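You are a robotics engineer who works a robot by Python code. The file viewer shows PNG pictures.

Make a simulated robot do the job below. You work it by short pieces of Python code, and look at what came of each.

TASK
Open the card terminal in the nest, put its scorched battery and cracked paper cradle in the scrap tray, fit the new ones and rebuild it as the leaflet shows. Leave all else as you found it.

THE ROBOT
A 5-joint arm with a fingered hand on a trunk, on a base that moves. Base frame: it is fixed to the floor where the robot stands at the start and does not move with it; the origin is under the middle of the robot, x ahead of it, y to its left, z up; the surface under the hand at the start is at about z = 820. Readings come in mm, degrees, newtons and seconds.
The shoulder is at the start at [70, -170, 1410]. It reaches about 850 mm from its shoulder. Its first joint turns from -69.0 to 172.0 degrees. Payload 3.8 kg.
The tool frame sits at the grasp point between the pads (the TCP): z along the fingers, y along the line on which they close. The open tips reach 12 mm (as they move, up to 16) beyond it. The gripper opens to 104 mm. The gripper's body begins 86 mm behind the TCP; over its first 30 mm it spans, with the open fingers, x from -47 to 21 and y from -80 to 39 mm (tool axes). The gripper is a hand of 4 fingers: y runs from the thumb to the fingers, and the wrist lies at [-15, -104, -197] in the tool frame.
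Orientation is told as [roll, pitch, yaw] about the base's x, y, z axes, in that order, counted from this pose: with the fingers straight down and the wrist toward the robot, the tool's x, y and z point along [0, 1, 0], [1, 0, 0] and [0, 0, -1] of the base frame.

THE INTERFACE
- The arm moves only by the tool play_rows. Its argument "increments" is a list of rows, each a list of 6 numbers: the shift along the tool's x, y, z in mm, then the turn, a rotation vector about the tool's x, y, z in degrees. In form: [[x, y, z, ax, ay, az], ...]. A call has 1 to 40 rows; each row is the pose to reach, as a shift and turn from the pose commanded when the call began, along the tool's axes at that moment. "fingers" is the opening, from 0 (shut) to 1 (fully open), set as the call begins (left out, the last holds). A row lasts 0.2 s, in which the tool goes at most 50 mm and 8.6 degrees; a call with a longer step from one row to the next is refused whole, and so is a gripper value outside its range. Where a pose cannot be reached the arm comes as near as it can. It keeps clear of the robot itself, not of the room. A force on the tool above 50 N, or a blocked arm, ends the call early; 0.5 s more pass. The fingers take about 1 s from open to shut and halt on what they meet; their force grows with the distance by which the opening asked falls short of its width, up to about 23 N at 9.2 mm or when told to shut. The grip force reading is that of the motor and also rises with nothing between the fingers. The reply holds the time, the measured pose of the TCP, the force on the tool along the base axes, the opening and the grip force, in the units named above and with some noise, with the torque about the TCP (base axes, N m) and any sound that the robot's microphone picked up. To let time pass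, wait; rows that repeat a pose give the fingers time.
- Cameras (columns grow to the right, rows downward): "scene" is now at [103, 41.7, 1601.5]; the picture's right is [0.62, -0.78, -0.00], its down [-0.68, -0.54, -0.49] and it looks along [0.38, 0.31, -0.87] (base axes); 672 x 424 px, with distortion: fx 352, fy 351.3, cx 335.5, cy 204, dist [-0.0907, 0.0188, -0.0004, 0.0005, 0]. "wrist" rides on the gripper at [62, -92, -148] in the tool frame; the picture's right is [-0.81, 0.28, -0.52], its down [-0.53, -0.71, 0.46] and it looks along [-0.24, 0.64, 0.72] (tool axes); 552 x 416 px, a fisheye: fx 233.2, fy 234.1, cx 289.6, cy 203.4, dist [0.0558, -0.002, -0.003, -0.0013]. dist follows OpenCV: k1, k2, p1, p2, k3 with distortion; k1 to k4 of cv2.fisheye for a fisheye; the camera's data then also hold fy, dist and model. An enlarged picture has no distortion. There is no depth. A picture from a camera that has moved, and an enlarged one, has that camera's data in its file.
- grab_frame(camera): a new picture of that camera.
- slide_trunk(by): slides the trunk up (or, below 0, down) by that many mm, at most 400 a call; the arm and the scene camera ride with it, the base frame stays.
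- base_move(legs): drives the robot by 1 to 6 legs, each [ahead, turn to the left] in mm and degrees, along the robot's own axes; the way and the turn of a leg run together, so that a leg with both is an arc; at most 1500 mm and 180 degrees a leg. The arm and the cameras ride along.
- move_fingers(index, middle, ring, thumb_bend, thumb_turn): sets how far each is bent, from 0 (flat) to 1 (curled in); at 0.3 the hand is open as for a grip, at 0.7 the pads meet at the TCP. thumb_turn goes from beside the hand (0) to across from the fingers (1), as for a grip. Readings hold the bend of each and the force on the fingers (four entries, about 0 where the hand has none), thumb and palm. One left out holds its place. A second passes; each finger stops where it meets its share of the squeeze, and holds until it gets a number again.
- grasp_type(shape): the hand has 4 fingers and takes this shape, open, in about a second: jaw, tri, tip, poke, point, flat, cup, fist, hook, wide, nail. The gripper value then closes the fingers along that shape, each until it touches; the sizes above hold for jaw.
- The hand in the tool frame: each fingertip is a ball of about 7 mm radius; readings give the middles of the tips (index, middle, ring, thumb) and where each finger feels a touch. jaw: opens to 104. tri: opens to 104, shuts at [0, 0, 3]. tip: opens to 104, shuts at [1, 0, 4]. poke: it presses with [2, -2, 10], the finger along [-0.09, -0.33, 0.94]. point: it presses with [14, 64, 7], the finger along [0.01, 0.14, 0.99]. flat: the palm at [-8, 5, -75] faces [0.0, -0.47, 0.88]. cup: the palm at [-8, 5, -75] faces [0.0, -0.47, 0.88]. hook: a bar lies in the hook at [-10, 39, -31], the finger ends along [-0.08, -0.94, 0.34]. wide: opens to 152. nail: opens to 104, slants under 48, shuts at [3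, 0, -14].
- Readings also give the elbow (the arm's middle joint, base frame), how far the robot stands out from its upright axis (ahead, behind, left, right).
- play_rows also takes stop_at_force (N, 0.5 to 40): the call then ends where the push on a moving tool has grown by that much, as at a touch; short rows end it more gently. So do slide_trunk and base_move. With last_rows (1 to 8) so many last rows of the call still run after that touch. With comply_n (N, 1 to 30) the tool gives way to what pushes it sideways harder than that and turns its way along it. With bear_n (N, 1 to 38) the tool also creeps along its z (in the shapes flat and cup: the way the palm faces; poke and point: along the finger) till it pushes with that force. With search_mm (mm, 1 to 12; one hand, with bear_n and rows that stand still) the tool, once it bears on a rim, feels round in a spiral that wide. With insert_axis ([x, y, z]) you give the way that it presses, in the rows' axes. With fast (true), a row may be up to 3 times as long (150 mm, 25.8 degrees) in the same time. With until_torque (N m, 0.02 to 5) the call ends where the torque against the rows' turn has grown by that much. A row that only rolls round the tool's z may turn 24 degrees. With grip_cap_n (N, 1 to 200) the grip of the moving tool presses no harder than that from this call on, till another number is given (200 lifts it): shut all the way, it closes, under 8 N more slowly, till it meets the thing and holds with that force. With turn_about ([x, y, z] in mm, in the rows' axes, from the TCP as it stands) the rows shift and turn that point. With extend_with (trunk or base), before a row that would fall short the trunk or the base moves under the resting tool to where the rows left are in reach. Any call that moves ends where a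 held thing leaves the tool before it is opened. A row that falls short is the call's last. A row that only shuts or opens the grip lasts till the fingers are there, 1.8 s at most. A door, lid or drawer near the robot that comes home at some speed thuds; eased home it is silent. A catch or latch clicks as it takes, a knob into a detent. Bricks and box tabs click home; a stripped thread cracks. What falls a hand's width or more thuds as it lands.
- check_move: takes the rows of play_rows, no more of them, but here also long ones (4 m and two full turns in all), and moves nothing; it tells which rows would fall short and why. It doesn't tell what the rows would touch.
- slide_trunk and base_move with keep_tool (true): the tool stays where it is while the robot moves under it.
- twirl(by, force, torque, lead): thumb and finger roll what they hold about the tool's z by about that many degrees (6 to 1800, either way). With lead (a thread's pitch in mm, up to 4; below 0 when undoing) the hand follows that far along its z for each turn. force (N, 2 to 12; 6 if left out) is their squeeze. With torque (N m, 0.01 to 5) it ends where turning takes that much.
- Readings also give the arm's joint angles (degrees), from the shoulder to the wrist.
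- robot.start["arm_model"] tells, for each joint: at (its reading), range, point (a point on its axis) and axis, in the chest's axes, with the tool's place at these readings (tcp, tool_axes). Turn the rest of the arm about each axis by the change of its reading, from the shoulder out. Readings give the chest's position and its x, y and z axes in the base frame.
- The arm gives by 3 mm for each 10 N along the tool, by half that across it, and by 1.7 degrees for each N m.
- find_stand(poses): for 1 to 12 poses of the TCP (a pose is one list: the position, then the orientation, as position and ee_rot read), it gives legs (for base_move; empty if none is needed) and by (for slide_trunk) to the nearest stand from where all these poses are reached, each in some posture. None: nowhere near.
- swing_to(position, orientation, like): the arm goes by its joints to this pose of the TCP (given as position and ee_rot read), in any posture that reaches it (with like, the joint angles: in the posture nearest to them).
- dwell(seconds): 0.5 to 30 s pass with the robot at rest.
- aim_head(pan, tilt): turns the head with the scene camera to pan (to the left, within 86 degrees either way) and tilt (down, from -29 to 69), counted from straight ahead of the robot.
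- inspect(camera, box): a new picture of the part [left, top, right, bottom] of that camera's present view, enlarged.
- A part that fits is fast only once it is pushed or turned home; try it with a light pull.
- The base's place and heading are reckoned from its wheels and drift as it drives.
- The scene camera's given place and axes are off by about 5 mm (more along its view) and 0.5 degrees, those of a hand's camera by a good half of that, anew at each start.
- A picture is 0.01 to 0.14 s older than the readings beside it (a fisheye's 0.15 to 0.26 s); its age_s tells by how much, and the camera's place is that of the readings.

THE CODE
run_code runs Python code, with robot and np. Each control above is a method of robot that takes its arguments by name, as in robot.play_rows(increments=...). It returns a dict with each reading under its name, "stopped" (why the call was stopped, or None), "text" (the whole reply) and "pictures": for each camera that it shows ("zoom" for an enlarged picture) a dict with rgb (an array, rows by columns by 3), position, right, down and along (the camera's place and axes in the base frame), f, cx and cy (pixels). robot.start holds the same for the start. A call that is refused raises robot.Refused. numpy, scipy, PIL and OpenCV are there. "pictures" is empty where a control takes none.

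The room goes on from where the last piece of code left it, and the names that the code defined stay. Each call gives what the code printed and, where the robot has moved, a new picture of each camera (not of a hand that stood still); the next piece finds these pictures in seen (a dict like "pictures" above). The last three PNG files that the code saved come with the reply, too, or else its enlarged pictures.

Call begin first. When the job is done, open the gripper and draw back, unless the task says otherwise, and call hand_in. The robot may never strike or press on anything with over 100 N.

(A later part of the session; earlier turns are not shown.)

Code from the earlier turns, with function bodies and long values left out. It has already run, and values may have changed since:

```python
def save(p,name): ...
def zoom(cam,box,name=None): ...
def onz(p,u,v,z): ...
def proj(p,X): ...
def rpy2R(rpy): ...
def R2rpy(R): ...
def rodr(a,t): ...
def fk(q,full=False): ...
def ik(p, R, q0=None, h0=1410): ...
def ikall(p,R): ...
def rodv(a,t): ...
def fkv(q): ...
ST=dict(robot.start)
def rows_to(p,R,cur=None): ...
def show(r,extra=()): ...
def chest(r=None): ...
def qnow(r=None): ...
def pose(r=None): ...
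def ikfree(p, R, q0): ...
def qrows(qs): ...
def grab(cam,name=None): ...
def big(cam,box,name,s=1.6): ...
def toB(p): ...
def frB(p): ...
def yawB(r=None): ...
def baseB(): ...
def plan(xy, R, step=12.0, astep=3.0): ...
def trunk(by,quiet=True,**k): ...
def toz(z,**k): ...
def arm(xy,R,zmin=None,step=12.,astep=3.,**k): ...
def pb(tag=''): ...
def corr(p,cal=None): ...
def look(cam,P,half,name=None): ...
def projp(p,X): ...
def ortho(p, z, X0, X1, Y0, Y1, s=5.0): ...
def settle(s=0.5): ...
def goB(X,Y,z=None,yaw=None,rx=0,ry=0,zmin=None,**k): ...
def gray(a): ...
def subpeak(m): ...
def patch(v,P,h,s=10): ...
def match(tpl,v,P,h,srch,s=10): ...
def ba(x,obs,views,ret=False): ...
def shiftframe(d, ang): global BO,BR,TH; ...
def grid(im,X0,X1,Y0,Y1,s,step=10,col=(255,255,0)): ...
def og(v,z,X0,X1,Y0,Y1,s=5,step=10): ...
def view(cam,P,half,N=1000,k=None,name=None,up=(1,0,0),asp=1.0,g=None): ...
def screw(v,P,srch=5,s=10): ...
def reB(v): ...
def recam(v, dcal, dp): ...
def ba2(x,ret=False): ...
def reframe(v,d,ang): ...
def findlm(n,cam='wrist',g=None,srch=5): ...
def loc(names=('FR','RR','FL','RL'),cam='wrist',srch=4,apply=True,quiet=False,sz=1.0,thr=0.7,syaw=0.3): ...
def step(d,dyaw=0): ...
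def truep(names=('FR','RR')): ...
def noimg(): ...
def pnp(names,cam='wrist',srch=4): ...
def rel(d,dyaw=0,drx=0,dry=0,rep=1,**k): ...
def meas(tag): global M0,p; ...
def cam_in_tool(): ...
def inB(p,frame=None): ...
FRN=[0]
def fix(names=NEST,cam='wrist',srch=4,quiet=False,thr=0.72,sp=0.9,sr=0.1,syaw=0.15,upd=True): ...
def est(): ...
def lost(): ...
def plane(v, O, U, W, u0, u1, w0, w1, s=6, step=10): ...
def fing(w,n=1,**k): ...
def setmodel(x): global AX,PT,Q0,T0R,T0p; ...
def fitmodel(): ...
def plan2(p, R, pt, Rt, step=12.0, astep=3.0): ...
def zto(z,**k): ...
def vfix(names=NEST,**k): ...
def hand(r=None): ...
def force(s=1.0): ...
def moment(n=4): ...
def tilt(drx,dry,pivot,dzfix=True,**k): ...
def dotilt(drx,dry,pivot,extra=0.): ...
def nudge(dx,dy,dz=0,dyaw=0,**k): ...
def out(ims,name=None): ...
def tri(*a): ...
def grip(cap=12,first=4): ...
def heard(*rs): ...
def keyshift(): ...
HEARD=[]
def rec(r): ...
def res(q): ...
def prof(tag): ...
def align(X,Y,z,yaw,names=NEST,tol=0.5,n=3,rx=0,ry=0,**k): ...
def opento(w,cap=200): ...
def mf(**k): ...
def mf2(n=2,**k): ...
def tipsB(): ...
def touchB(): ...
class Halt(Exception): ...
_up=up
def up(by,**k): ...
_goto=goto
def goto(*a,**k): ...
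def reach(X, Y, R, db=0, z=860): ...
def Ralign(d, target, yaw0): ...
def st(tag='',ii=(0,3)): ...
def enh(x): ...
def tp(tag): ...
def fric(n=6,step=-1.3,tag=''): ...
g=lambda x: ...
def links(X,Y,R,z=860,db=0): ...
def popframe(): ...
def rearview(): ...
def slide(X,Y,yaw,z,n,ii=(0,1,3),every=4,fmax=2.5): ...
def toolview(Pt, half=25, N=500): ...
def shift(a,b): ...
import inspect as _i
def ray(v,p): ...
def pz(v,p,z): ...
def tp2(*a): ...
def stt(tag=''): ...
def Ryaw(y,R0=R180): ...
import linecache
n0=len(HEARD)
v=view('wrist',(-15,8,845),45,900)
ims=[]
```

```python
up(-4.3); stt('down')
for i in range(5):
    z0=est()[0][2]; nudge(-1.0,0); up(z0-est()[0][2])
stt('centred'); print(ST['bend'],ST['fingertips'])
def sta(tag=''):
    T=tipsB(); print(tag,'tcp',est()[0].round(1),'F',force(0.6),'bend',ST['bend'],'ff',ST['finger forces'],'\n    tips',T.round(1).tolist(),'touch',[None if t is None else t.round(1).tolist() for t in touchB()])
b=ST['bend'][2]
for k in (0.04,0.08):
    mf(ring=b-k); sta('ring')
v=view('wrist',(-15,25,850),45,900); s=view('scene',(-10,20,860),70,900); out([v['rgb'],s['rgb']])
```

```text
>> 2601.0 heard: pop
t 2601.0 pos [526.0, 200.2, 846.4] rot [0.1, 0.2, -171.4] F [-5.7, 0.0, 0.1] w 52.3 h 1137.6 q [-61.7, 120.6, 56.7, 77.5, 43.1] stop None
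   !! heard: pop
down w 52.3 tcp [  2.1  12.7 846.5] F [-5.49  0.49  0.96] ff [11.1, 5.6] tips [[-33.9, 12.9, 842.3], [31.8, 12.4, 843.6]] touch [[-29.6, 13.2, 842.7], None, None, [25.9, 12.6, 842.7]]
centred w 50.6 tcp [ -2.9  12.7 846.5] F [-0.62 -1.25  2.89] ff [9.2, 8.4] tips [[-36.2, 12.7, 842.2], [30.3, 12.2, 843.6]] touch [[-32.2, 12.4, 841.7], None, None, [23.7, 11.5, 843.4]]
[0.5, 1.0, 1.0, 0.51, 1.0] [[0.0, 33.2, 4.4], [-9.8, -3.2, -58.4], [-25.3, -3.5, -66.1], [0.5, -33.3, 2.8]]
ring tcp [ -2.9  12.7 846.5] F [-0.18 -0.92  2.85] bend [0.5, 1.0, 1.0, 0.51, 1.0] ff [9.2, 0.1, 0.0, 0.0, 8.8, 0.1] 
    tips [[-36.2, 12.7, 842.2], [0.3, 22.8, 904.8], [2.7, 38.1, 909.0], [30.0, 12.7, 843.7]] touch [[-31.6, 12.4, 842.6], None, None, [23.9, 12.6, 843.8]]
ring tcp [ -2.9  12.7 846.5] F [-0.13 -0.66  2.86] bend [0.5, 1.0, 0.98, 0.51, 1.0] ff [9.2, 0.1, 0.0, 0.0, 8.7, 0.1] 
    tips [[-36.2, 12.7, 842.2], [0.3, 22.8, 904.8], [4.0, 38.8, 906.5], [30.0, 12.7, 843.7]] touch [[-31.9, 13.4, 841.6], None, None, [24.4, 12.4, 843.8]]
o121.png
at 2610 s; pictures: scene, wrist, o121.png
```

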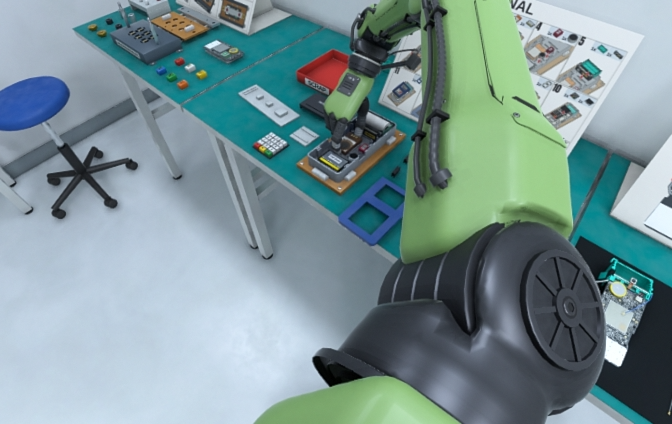

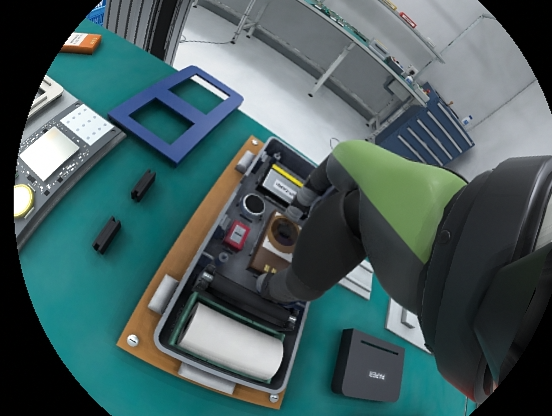

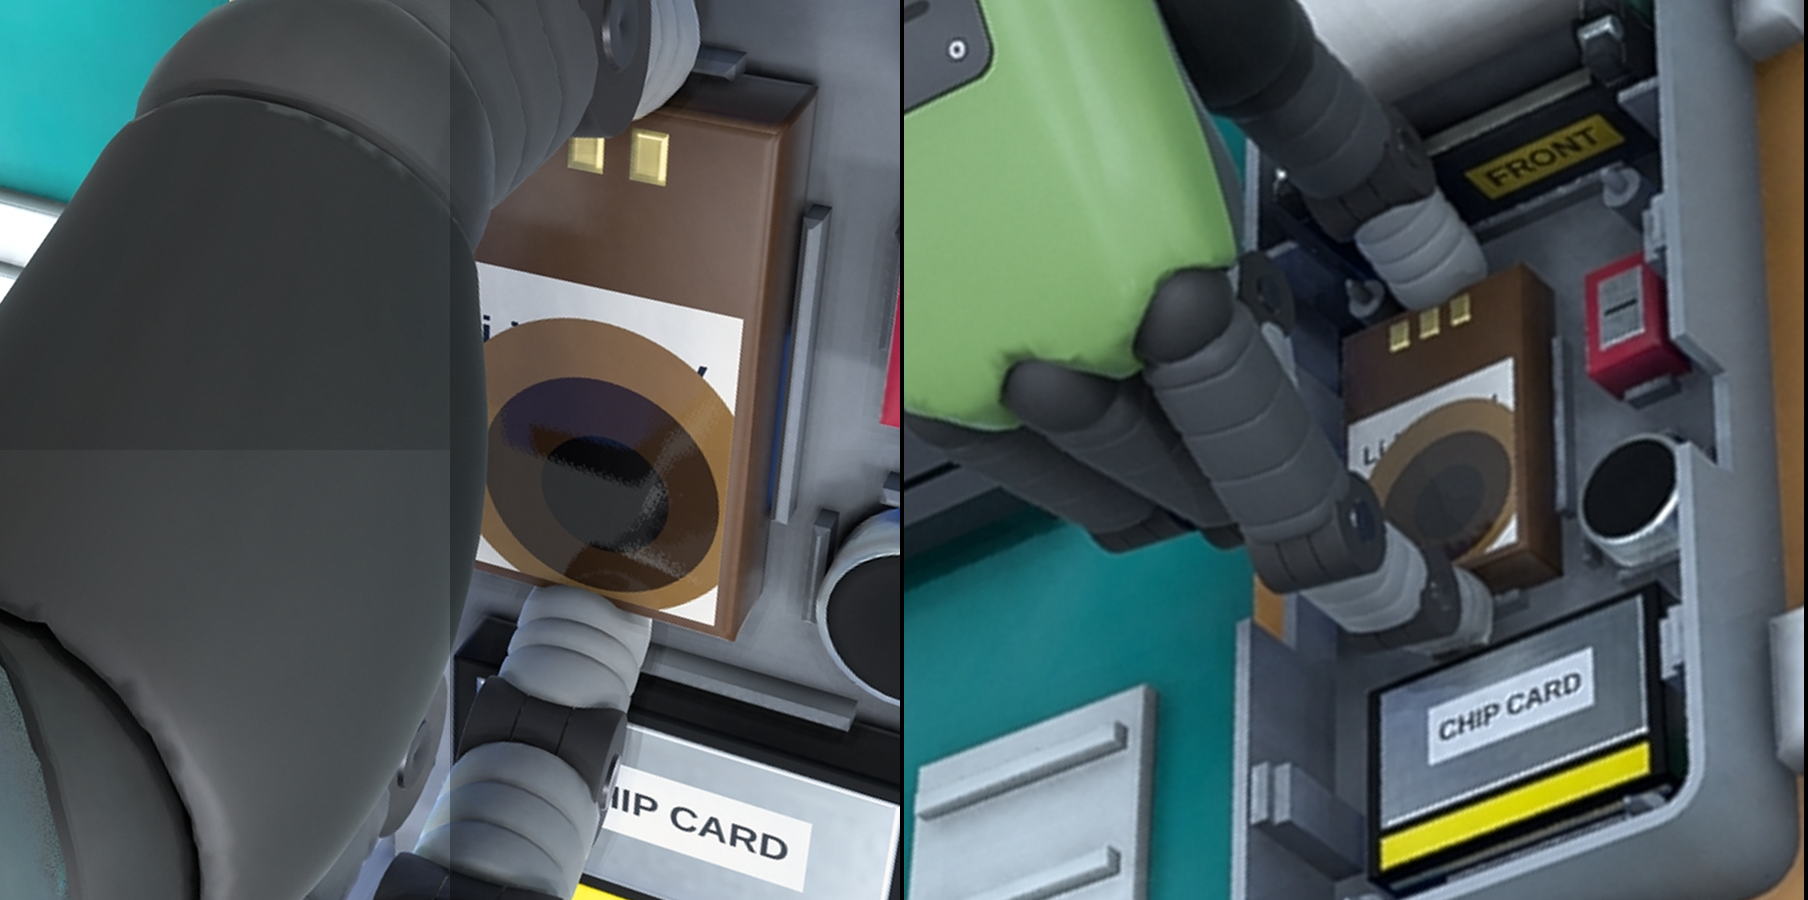

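```python
ims=[]
for dz in (1.2,1.2,1.2,2):
    up(dz); settle(0.5); stt(str(dz))
    ims.append(view('wrist',(-15,8,845),45,470)['rgb'])
out(ims); print(HEARD[-2:])
```

```text
1.2 w 50.7 tcp [ -2.9  12.7 847.7] F [-0.82 -0.62  1.42] ff [9.5, 8.5] tips [[-36.2, 12.7, 843.4], [30.0, 12.7, 844.9]] touch [[-32.5, 13.1, 843.3], None, None, [25.0, 12.2, 845.1]]
1.2 w 50.6 tcp [ -2.9  12.7 848.9] F [-0.88  0.1  -0.24] ff [9.3, 8.4] tips [[-36.2, 12.7, 844.6], [30.0, 12.7, 846.1]] touch [[-31.7, 12.6, 844.8], None, None, [24.6, 13.2, 845.2]]
1.2 w 50.6 tcp [ -2.9  12.7 850.1] F [-1.01 -0.06 -0.51] ff [9.4, 8.2] tips [[-36.2, 12.7, 845.8], [30.0, 12.7, 847.3]] touch [[-32.0, 12.8, 847.1], None, None, [24.2, 12.1, 846.4]]
2 w 50.7 tcp [ -2.9  12.7 852.1] F [-0.18 -0.08 -0.39] ff [8.8, 8.6] tips [[-36.2, 12.7, 847.8], [30.0, 12.7, 849.3]] touch [[-31.7, 12.9, 847.9], None, None, [24.3, 12.2, 848.7]]
o122.png
[(2216.2, 'heard: snap'), (2601.0, 'heard: pop')]
at 2617 s; pictures: scene, wrist, o122.png
```

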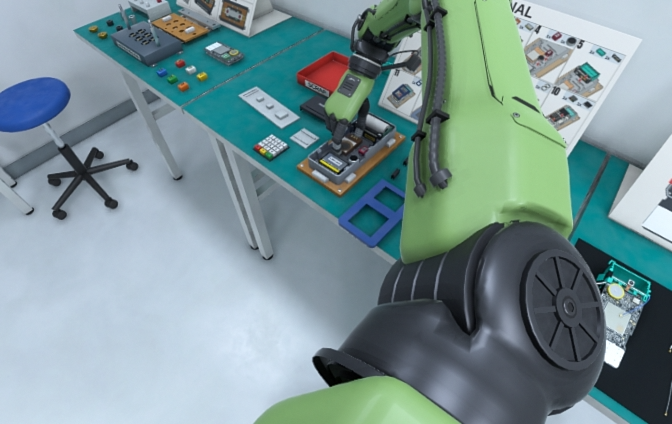

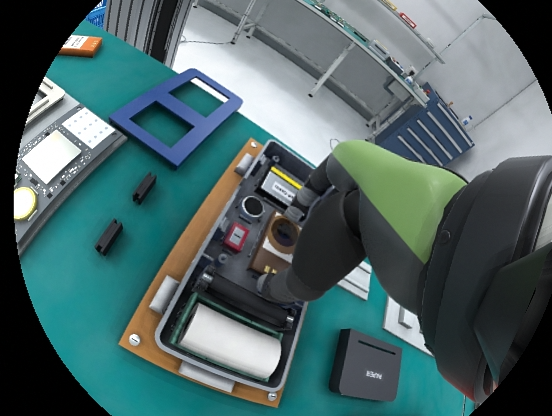

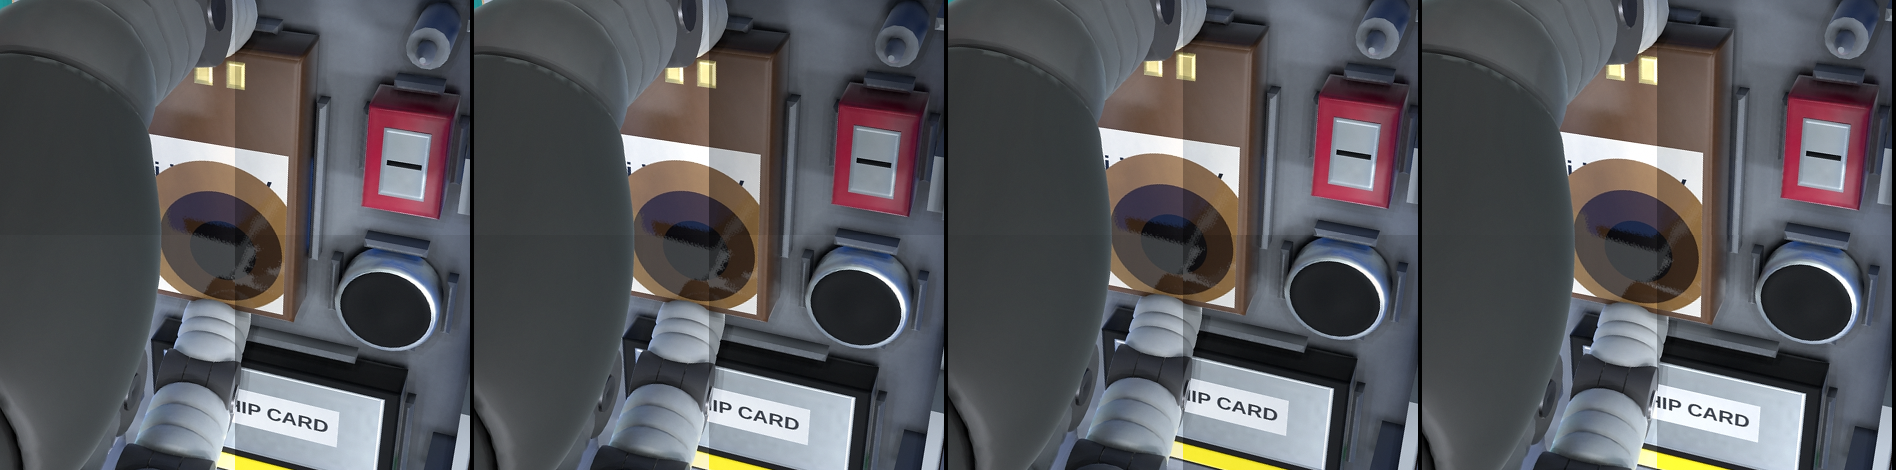

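```python
ims=[]
for dz in (4,6,10,18):
    up(dz,stop_at_force=3); settle(0.5); stt(str(dz))
    if dz in (6,18): ims.append(view('wrist',(-5,12,est()[0][2]-8),50,800)['rgb'])
out(ims); print(HEARD[-2:])
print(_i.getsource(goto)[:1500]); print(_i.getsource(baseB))
```

```text
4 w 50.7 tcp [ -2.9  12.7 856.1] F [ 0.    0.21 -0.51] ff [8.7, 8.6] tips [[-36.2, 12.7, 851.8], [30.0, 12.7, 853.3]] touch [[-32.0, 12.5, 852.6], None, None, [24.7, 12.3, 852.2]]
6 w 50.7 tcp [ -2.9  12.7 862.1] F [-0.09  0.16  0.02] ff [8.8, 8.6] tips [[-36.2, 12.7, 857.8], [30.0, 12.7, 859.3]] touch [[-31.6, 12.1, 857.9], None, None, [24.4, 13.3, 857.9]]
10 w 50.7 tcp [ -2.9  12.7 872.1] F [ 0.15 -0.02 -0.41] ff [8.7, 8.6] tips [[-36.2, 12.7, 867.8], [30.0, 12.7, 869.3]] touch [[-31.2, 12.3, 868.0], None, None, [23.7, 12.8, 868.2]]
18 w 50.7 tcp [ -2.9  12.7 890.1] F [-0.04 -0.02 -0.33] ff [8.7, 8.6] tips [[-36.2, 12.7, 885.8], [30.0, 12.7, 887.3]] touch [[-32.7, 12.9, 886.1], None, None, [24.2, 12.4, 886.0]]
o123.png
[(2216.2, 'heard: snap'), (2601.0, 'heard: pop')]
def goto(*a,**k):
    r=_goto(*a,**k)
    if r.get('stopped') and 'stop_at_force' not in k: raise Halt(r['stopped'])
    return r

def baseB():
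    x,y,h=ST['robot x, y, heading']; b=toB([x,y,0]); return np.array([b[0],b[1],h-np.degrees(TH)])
at 2626 s; pictures: scene, wrist, o123.png
```

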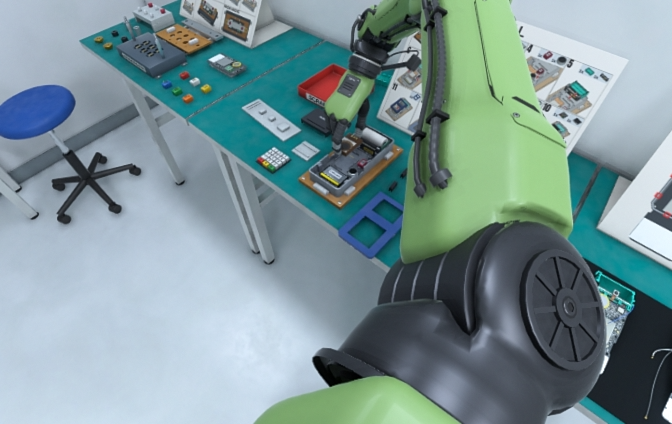

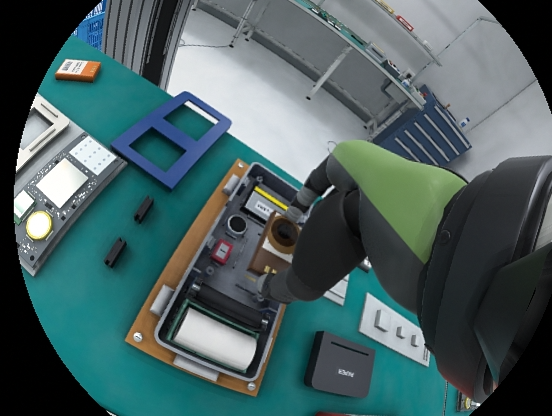

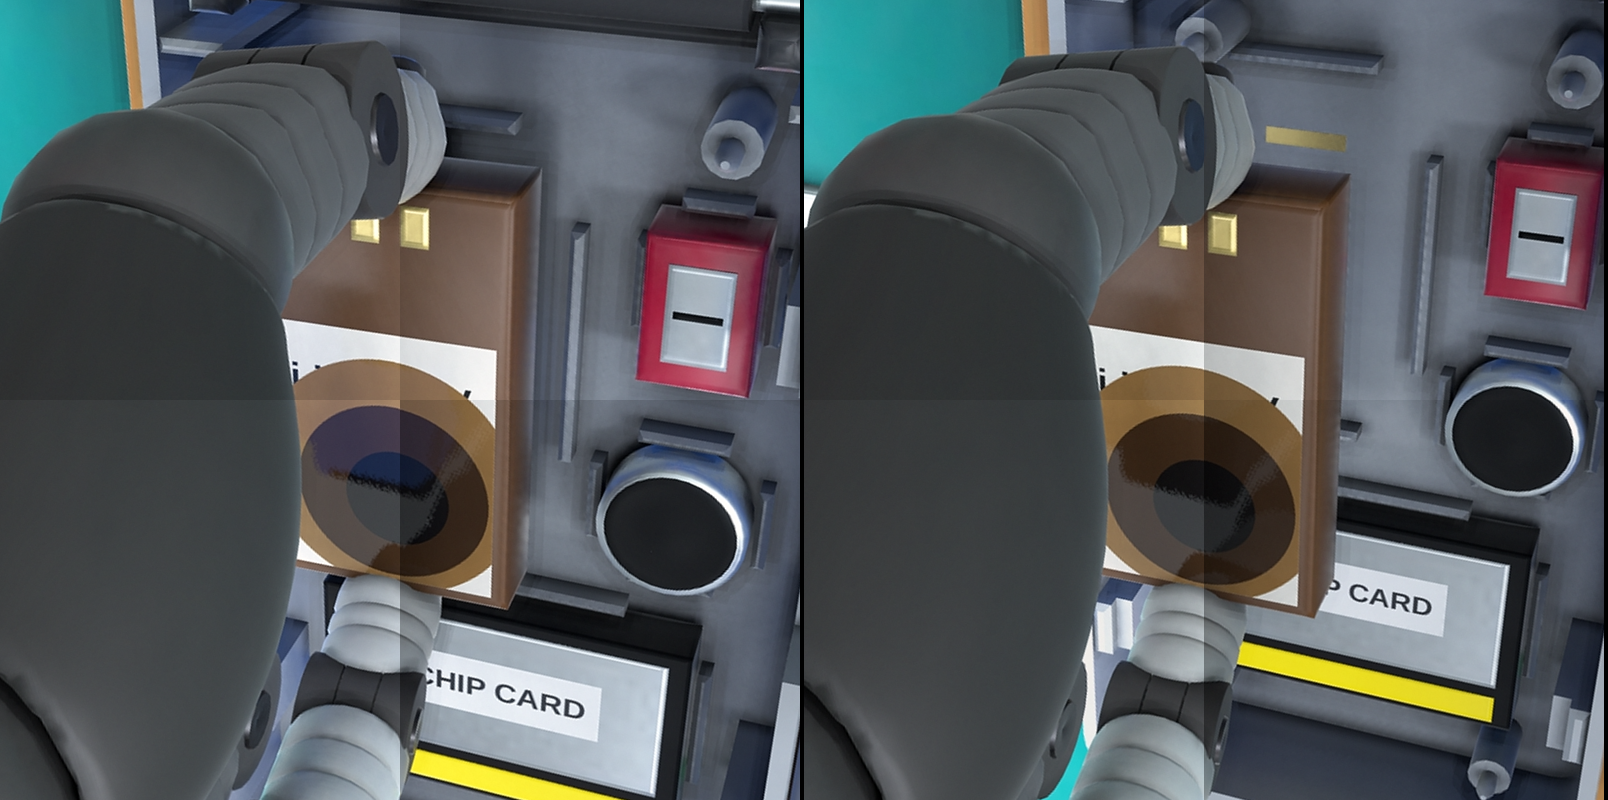

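```python
goto(20,40,895,150,step=10); goto(50,70,895,90,step=10); stt()
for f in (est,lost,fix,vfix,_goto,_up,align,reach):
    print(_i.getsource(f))
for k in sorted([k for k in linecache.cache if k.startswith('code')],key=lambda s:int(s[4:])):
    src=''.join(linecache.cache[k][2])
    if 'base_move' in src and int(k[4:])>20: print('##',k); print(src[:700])
noimg()
```

```text
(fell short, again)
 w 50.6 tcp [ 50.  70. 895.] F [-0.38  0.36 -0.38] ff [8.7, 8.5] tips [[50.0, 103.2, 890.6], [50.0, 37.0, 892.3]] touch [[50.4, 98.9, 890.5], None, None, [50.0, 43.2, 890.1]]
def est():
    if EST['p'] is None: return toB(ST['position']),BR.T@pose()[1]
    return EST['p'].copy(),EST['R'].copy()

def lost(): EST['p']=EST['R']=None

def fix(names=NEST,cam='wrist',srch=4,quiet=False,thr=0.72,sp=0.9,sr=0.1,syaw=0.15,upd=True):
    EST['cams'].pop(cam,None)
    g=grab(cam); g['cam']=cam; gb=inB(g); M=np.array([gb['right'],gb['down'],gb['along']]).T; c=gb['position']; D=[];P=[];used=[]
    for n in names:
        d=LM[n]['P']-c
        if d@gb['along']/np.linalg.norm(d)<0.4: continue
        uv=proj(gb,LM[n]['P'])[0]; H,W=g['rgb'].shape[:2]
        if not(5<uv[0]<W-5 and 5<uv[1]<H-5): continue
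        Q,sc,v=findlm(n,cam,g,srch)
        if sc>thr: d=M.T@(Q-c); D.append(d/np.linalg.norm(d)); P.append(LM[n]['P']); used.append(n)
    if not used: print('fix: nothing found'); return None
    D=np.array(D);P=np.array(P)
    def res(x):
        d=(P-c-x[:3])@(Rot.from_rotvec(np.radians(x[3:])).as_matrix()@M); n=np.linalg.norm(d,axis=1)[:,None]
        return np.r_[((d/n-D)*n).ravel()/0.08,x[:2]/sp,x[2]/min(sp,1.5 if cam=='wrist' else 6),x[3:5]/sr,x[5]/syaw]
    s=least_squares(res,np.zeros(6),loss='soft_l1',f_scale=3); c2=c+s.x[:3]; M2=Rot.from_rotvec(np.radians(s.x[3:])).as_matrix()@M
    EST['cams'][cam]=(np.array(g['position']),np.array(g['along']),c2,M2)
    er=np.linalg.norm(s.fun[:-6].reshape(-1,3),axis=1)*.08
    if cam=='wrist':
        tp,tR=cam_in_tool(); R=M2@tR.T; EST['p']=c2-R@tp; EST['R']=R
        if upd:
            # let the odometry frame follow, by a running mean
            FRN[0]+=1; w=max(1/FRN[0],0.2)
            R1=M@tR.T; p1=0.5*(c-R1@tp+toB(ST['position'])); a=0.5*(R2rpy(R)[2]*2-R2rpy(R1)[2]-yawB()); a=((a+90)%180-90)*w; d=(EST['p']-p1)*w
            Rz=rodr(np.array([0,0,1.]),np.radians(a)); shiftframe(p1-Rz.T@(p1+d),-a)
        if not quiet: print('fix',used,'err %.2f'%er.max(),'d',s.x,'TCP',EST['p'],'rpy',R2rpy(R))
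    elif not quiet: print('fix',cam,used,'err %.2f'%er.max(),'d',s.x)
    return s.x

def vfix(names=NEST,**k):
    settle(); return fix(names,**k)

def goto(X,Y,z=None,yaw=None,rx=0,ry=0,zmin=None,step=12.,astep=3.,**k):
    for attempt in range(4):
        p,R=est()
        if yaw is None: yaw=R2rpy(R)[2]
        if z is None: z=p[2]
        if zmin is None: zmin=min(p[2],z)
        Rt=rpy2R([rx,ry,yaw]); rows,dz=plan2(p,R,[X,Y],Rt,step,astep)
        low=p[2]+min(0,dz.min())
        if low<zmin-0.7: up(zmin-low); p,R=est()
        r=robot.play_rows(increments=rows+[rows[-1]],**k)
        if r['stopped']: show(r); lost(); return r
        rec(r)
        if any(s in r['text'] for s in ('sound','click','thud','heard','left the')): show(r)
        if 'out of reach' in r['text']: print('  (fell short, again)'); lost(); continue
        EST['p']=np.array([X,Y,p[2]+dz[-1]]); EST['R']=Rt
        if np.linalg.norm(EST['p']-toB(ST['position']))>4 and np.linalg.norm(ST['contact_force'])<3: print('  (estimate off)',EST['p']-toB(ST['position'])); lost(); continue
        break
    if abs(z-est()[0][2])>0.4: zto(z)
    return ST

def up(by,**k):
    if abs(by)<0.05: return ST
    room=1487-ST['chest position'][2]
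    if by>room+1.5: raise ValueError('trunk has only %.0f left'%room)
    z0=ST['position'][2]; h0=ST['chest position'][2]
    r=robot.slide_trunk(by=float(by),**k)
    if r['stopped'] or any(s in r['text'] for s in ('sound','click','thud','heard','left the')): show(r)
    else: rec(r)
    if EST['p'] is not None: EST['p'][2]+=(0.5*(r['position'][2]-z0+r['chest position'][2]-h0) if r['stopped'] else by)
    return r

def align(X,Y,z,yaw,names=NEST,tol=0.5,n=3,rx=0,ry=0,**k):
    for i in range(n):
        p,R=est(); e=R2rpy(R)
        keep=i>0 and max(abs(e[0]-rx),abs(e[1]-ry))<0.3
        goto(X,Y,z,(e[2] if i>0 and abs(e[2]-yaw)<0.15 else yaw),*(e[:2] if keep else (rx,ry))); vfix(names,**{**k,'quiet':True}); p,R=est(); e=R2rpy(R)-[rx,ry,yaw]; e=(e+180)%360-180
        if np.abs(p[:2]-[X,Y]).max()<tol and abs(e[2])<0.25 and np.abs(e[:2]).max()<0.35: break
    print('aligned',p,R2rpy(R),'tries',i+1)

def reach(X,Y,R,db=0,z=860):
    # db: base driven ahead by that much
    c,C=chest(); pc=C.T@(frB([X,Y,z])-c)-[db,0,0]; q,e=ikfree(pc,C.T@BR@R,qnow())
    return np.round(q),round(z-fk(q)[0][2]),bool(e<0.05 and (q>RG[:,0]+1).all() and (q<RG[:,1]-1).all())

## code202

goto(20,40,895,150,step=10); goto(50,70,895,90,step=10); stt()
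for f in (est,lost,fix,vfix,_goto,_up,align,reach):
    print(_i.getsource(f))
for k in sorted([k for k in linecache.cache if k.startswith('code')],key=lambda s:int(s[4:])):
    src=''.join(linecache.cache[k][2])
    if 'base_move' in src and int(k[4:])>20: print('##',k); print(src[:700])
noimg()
at 2638 s; pictures: scene, wrist, a.png
```

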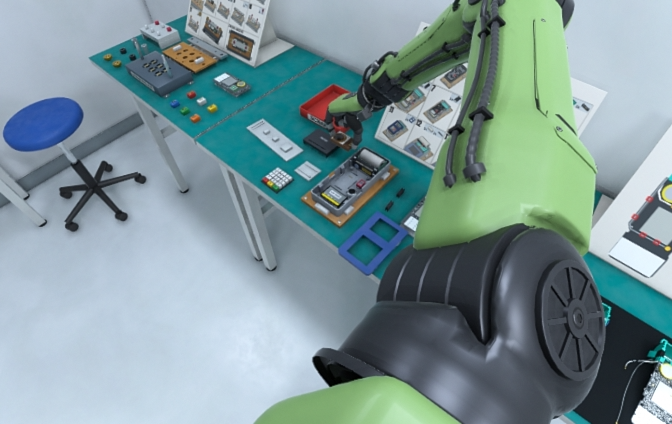

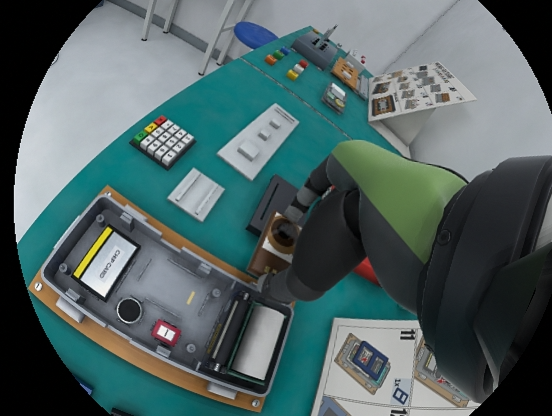

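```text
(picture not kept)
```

```python
def drive(d,**k):
    r=robot.base_move(legs=[[float(d),0]],**k); show(r); lost(); FRN[0]=0; settle(1.0); print('base',baseB())
    if r['stopped']: raise Halt(r['stopped'])
drive(150)
goto(40,110,895,90,step=10)
vfix(srch=10,sp=6,syaw=1.0,sr=0.2); vfix(); stt()
print(reach(155,215,est()[1],0,840),links(155,215,est()[1],840))
s=view('scene',(190,200,830),150,900)
out([og(s,820,80,360,100,320,s=3.5,step=20),og(s,848,80,360,100,320,s=3.5,step=20)])
```

```text
t 2640.3 pos [540.2, 409.0, 893.4] rot [-0.1, 0.1, 98.4] F [-0.3, 0.0, -0.7] w 50.6 h 1250.2 q [-53.9, 109.4, 77.6, 10.3, 111.6] stop None
base [-497.88 -276.5    92.53]
fix ['FL', 'RL'] err 0.00 d [-0.19 -0.29  0.6   0.01 -0.01  0.03] TCP [ 38.65 107.64 896.79] rpy [-0.18  0.06 89.91]
fix ['FL', 'RL'] err 0.00 d [ 0.13  0.53  0.28  0.03 -0.01 -0.03] TCP [ 38.57 107.69 896.97] rpy [-0.18  0.04 89.91]
 w 50.6 tcp [ 38.6 107.7 897. ] F [ 0.19  0.3  -0.35] ff [8.6, 8.4] tips [[38.6, 140.9, 892.5], [38.5, 74.7, 894.3]] touch [[38.4, 136.2, 892.7], None, None, [38.3, 80.5, 893.3]]
(array([-54., 110.,  49.,  39., 112.]), 1106, True) (array([-54., 110.,  49.,  39., 112.]), [[-332, -200, 1105], [-19, -72, 1152], [169, 111, 1037], [169, 144, 993]])
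o124.png
at 2648 s; pictures: scene, wrist, o124.png
```

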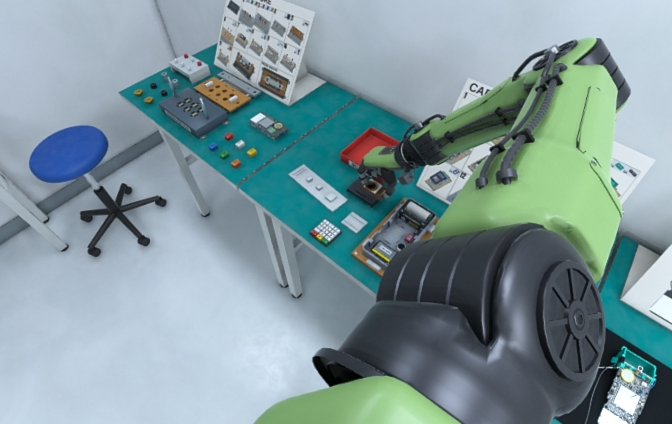

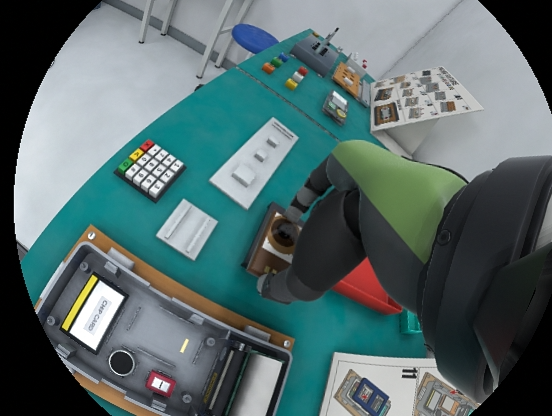

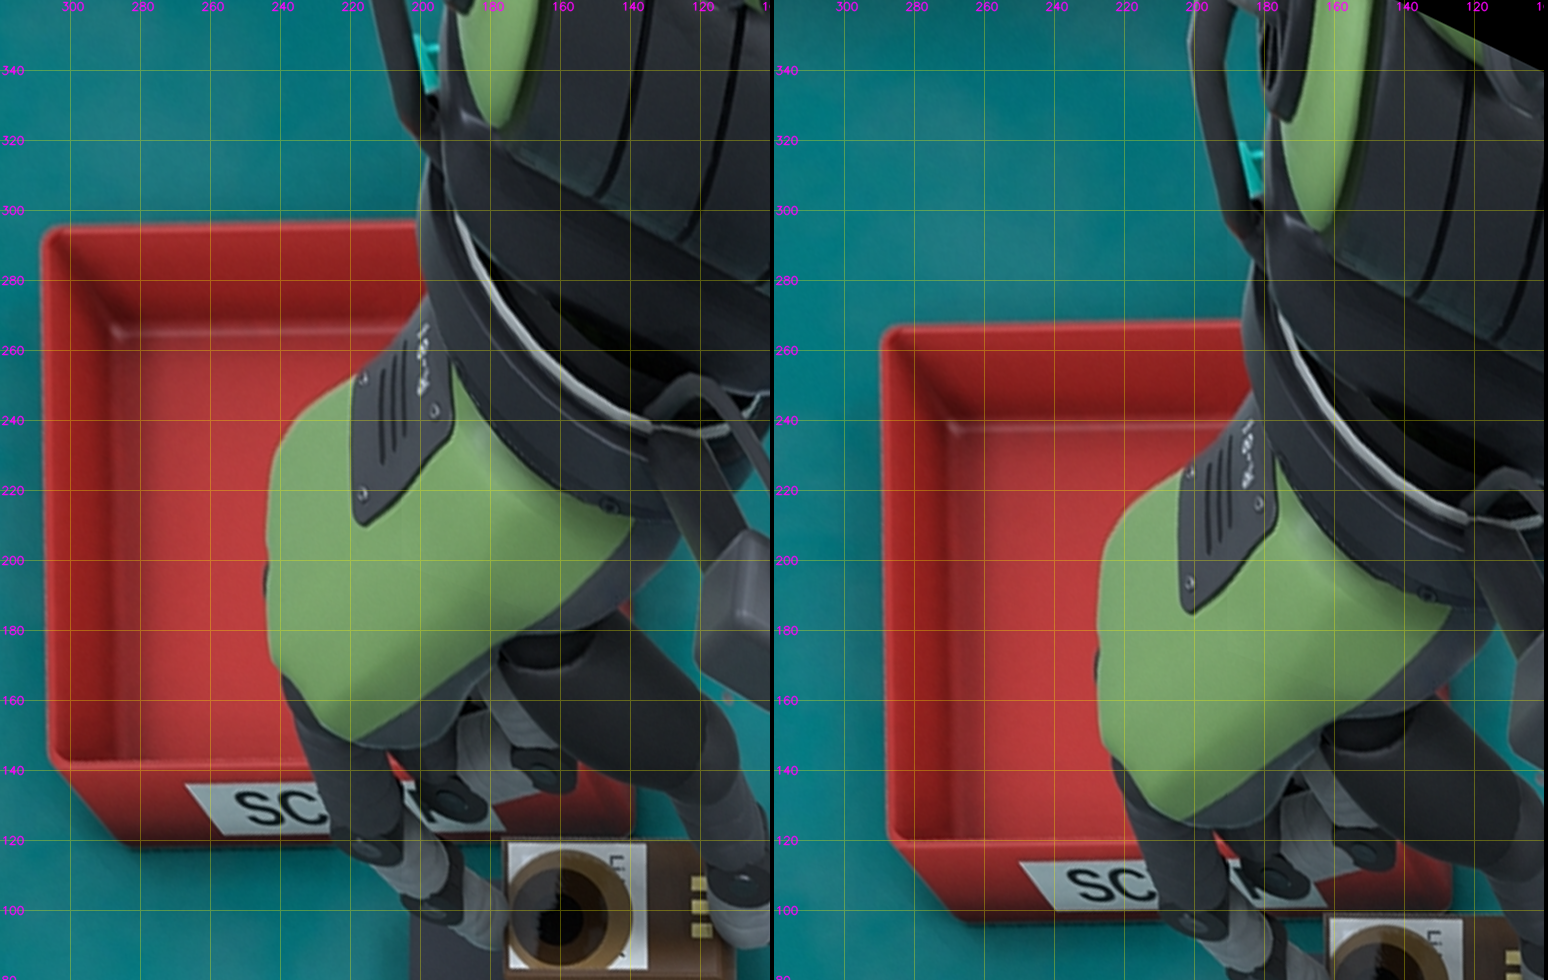

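```python
R=est()[1]
for X,Y,y in [(200,225,90),(190,225,90),(200,225,80),(210,225,75)]:
    print(X,Y,y,reach(X,Y,Ryaw(y),0,835),links(X,Y,Ryaw(y),835)[1])
goto(120,215,895,85,step=10); goto(195,225,895,80,step=8); stt()
v=view('wrist',(170,215,825),100,900)
out([v['rgb'],og(v,822,100,290,120,300,s=4.5,step=20)])
```

```text
200 225 90 (array([-54., 116.,  23.,  63., 118.]), 967, False) [[-327, -197, 966], [-29, -41, 1031], [207, 119, 1032], [209, 152, 988]]
190 225 90 (array([-54., 117.,  24.,  63., 119.]), 966, False) [[-330, -199, 966], [-34, -42, 1032], [202, 120, 1032], [202, 153, 988]]
200 225 80 (array([-58., 115.,  31.,  51., 125.]), 1023, True) [[-332, -200, 1023], [-31, -47, 1076], [196, 121, 1033], [202, 152, 988]]
210 225 75 (array([-60., 115.,  30.,  49., 130.]), 1027, True) [[-332, -200, 1027], [-32, -44, 1076], [197, 121, 1033], [206, 153, 988]]
  (fell short, again)
 w 50.9 tcp [195. 225. 895.] F [-0.16 -0.25 -0.85] ff [8.4, 8.1] tips [[200.8, 257.7, 890.6], [189.3, 192.5, 892.3]] touch [[199.7, 252.1, 891.0], None, None, [190.5, 197.4, 890.7]]
o125.png
at 2662 s; pictures: scene, wrist, o125.png
```

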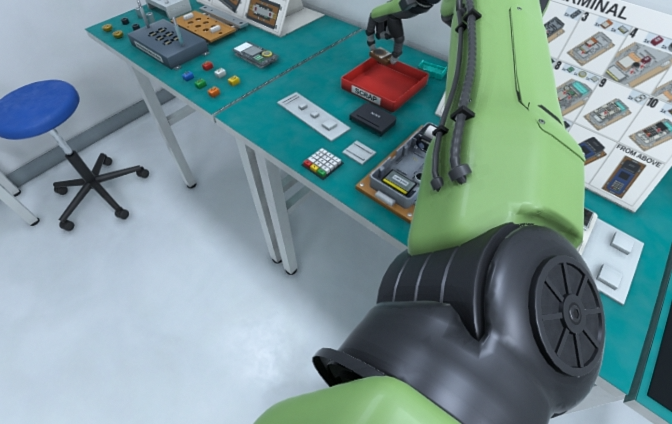

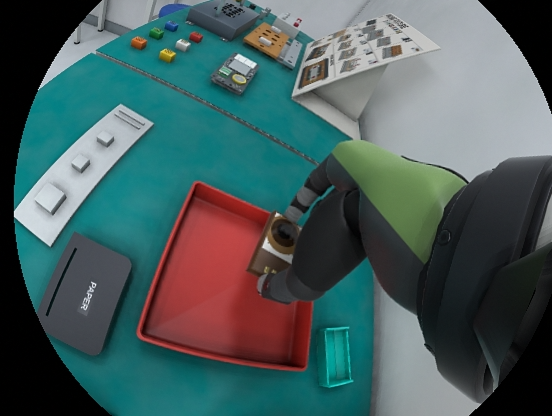

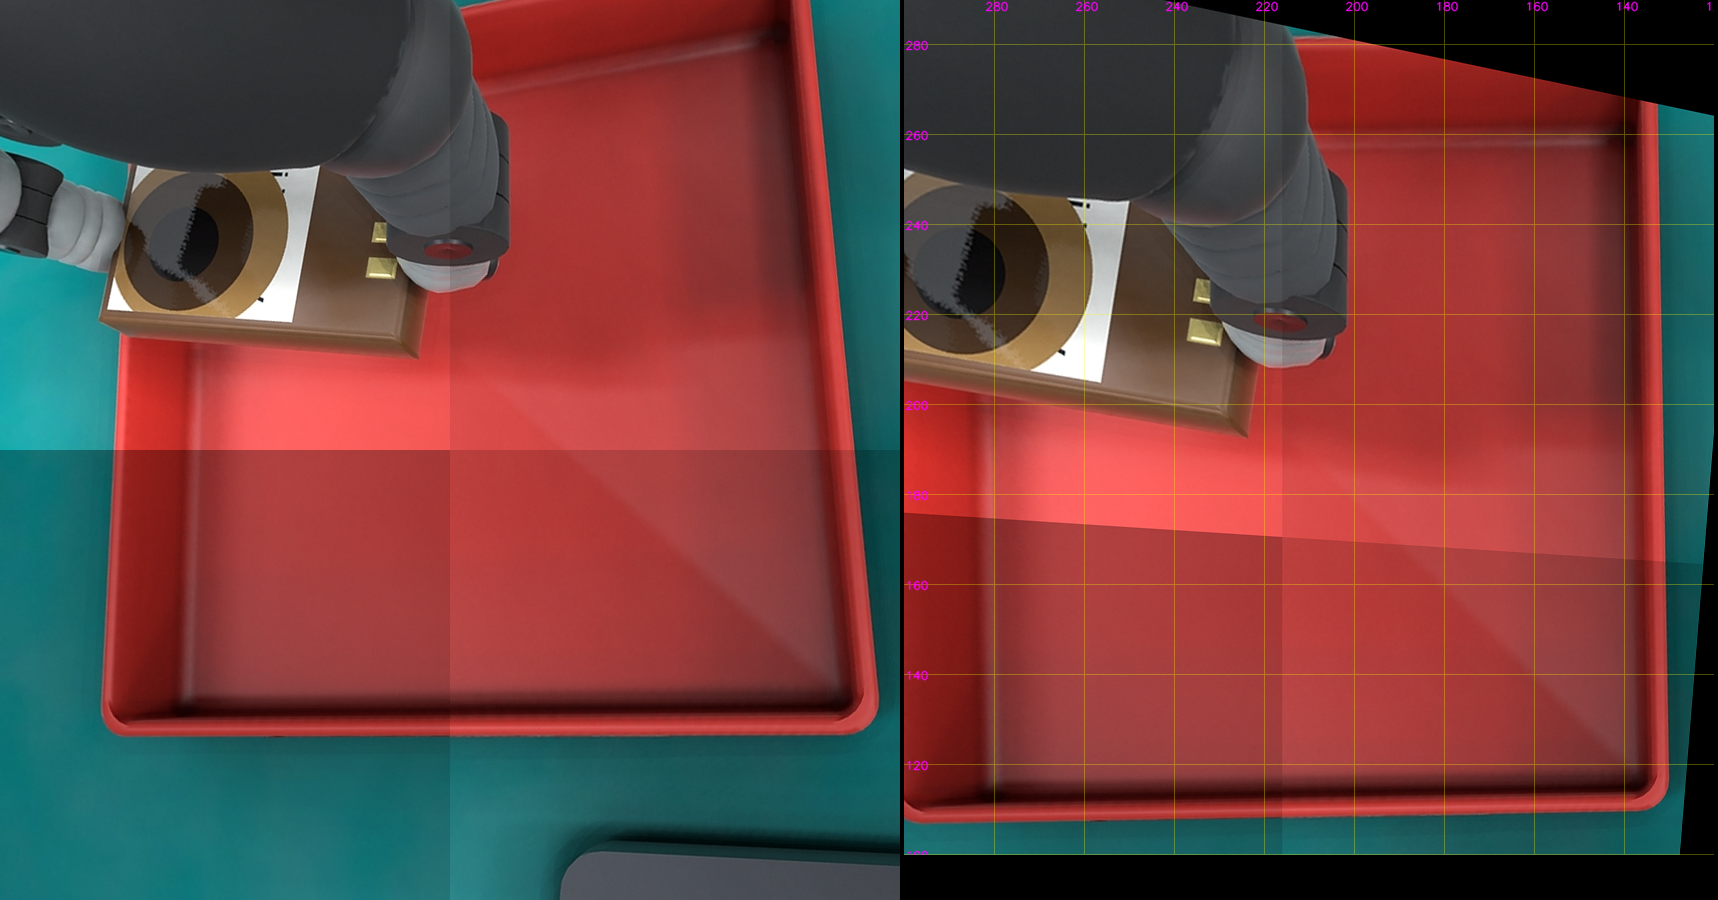

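```python
NC1=view('wrist',(305,155,830),50,930)
goto(203,216,895,78,step=8)
zto(845,stop_at_force=3); up(-14,stop_at_force=1.5); stt('down')
NC2=view('wrist',(305,155,830),50,930)
print(NC1['position'],NC2['position'])
out([NC1['rgb'],NC2['rgb']])
```

```text
t 2668.9 pos [695.4, 436.6, 837.7] rot [0.1, 0.1, 86.5] F [-0.2, -0.1, 0.2] w 50.7 h 1051.1 q [-57.8, 113.4, 34.5, 45.9, 125.7] stop the force on the tool changed by as much as was asked; the commanded pose is now the measured one
down w 50.7 tcp [203. 216. 835.] F [0.13 0.23 0.22] ff [8.6, 8.6] tips [[209.9, 248.5, 830.6], [196.3, 183.9, 831.6]] touch [[208.4, 243.2, 831.3], None, None, [198.6, 188.4, 831.6]]
[ 120.42  144.48 1047.14] [127.48 137.86 987.22]
o126.png
at 2669 s; pictures: scene, wrist, o126.png
```

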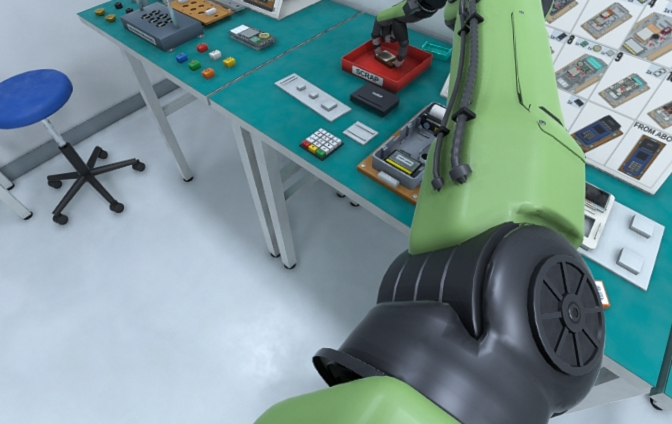

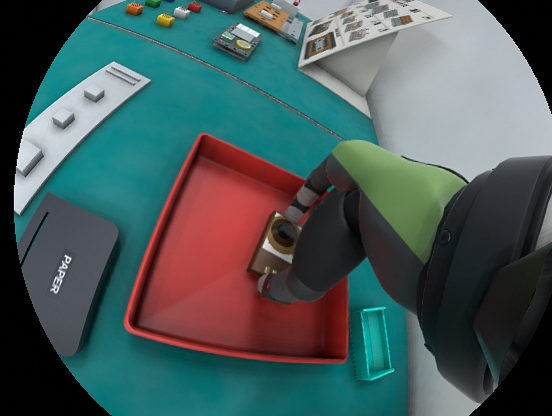

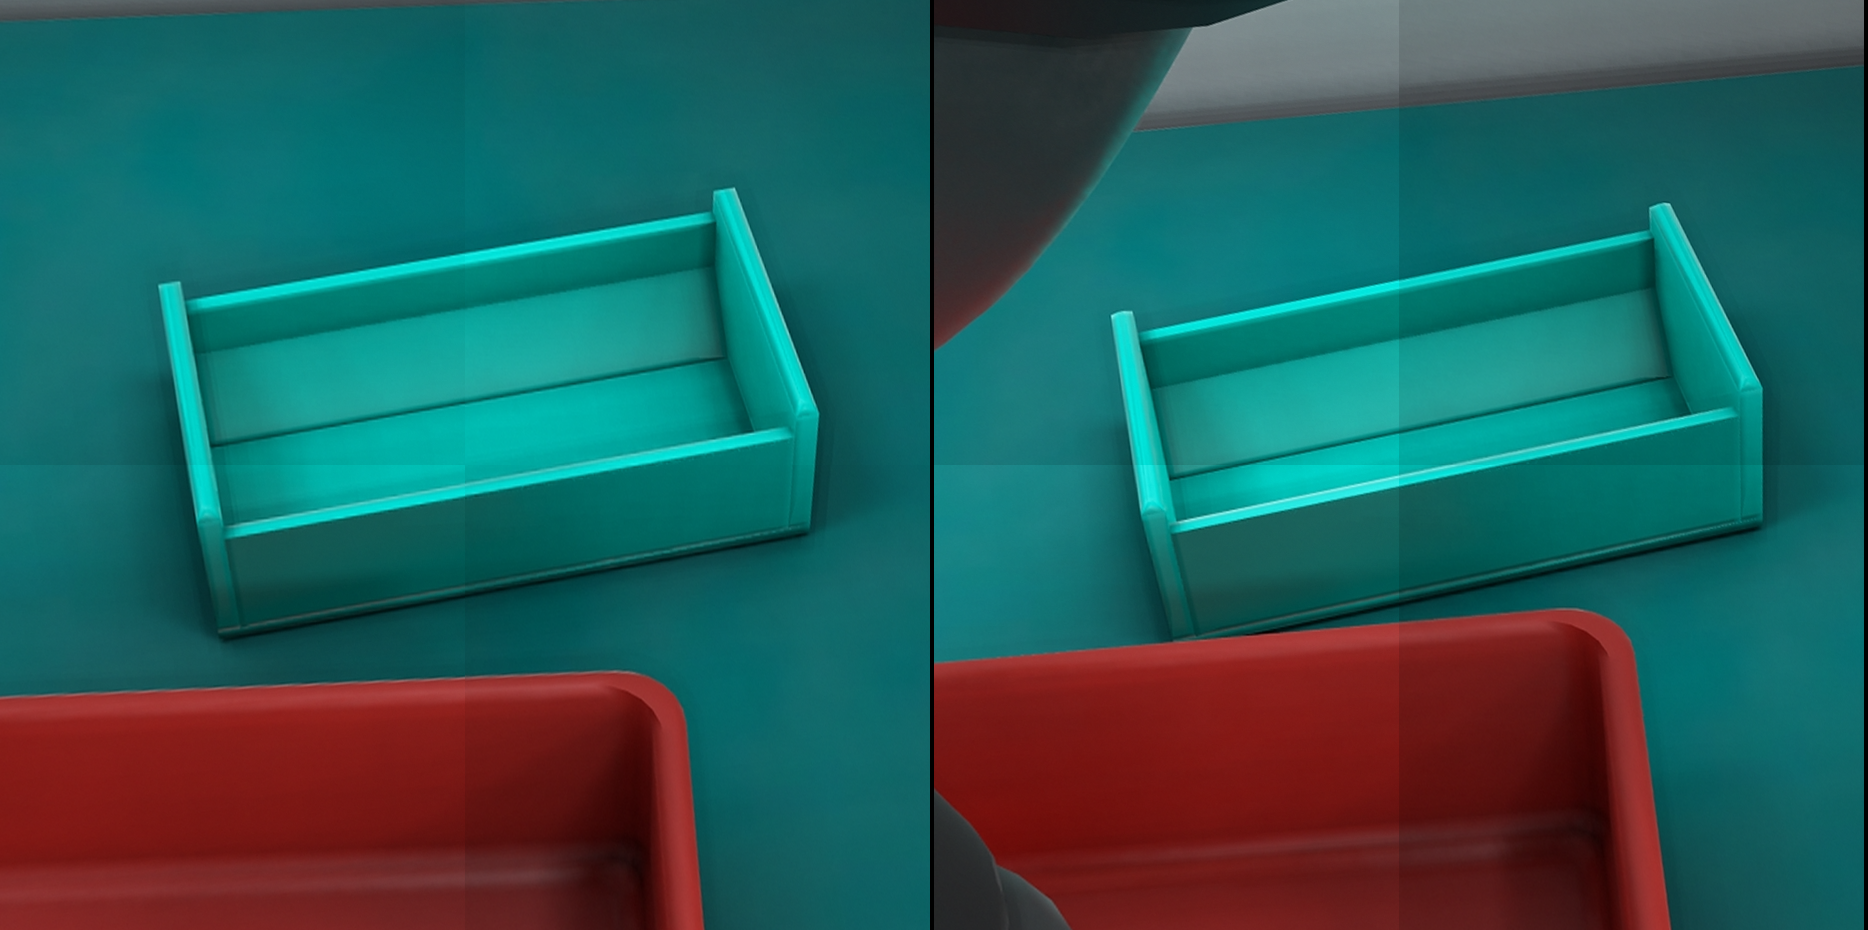

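```python
up(-0.5); opento(64); stt('open'); up(55)
TB=view('wrist',(190,210,825),90,700)
opento(90)
goto(130,110,895,90); vfix()
C1=view('wrist',(72,0,850),48,940)
goto(60,30,895,90); vfix()
C2=view('wrist',(72,0,850),48,940)
print(C1['position'],C2['position'])
out([C1['rgb'],C2['rgb']],'c1.png'); out([TB['rgb']],'c2.png')
for p,q in [((170,287),(1122-934,315)),((727,191),(1661-934,206)),((806,408),(1751-934,381)),((208,515),(1154-934,508))]: print(tp2((NC1,p),(NC2,q)), pz(NC1,p,840.2))
```

```text
open w 63.6 tcp [203.  216.  834.5] F [ 0.12 -0.09 -0.34] ff [0.0, 0.1] tips [[210.9, 253.9, 830.4], [195.2, 176.7, 831.1]] touch []
  (estimate off) [ 1.22 -3.74 -2.73]
fix ['FL', 'RL'] err 0.02 d [ 0.31  0.9  -1.4   0.03 -0.06  0.  ] TCP [131.14 110.22 895.46] rpy [ 0.1  -0.03 90.33]
fix ['FR', 'RR'] err 0.01 d [-0.19  1.74  0.75  0.07  0.01 -0.04] TCP [ 59.16  30.61 896.27] rpy [-0.23  0.1  89.86]
[  74.74   17.91 1044.9 ] [   1.14  -60.91 1045.58]
c1.png
c2.png
[327.96 187.01 835.62   0.78] [323.15 186.78 840.2 ]
[339.27 124.23 836.28   0.6 ] [335.14 125.19 840.2 ]
[304.56 118.09 837.93   0.75] [302.55 119.12 840.2 ]
[295.38 180.73 834.92   0.83] [290.68 180.56 840.2 ]
at 2690 s; pictures: scene, wrist, c1.png, c2.png
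```

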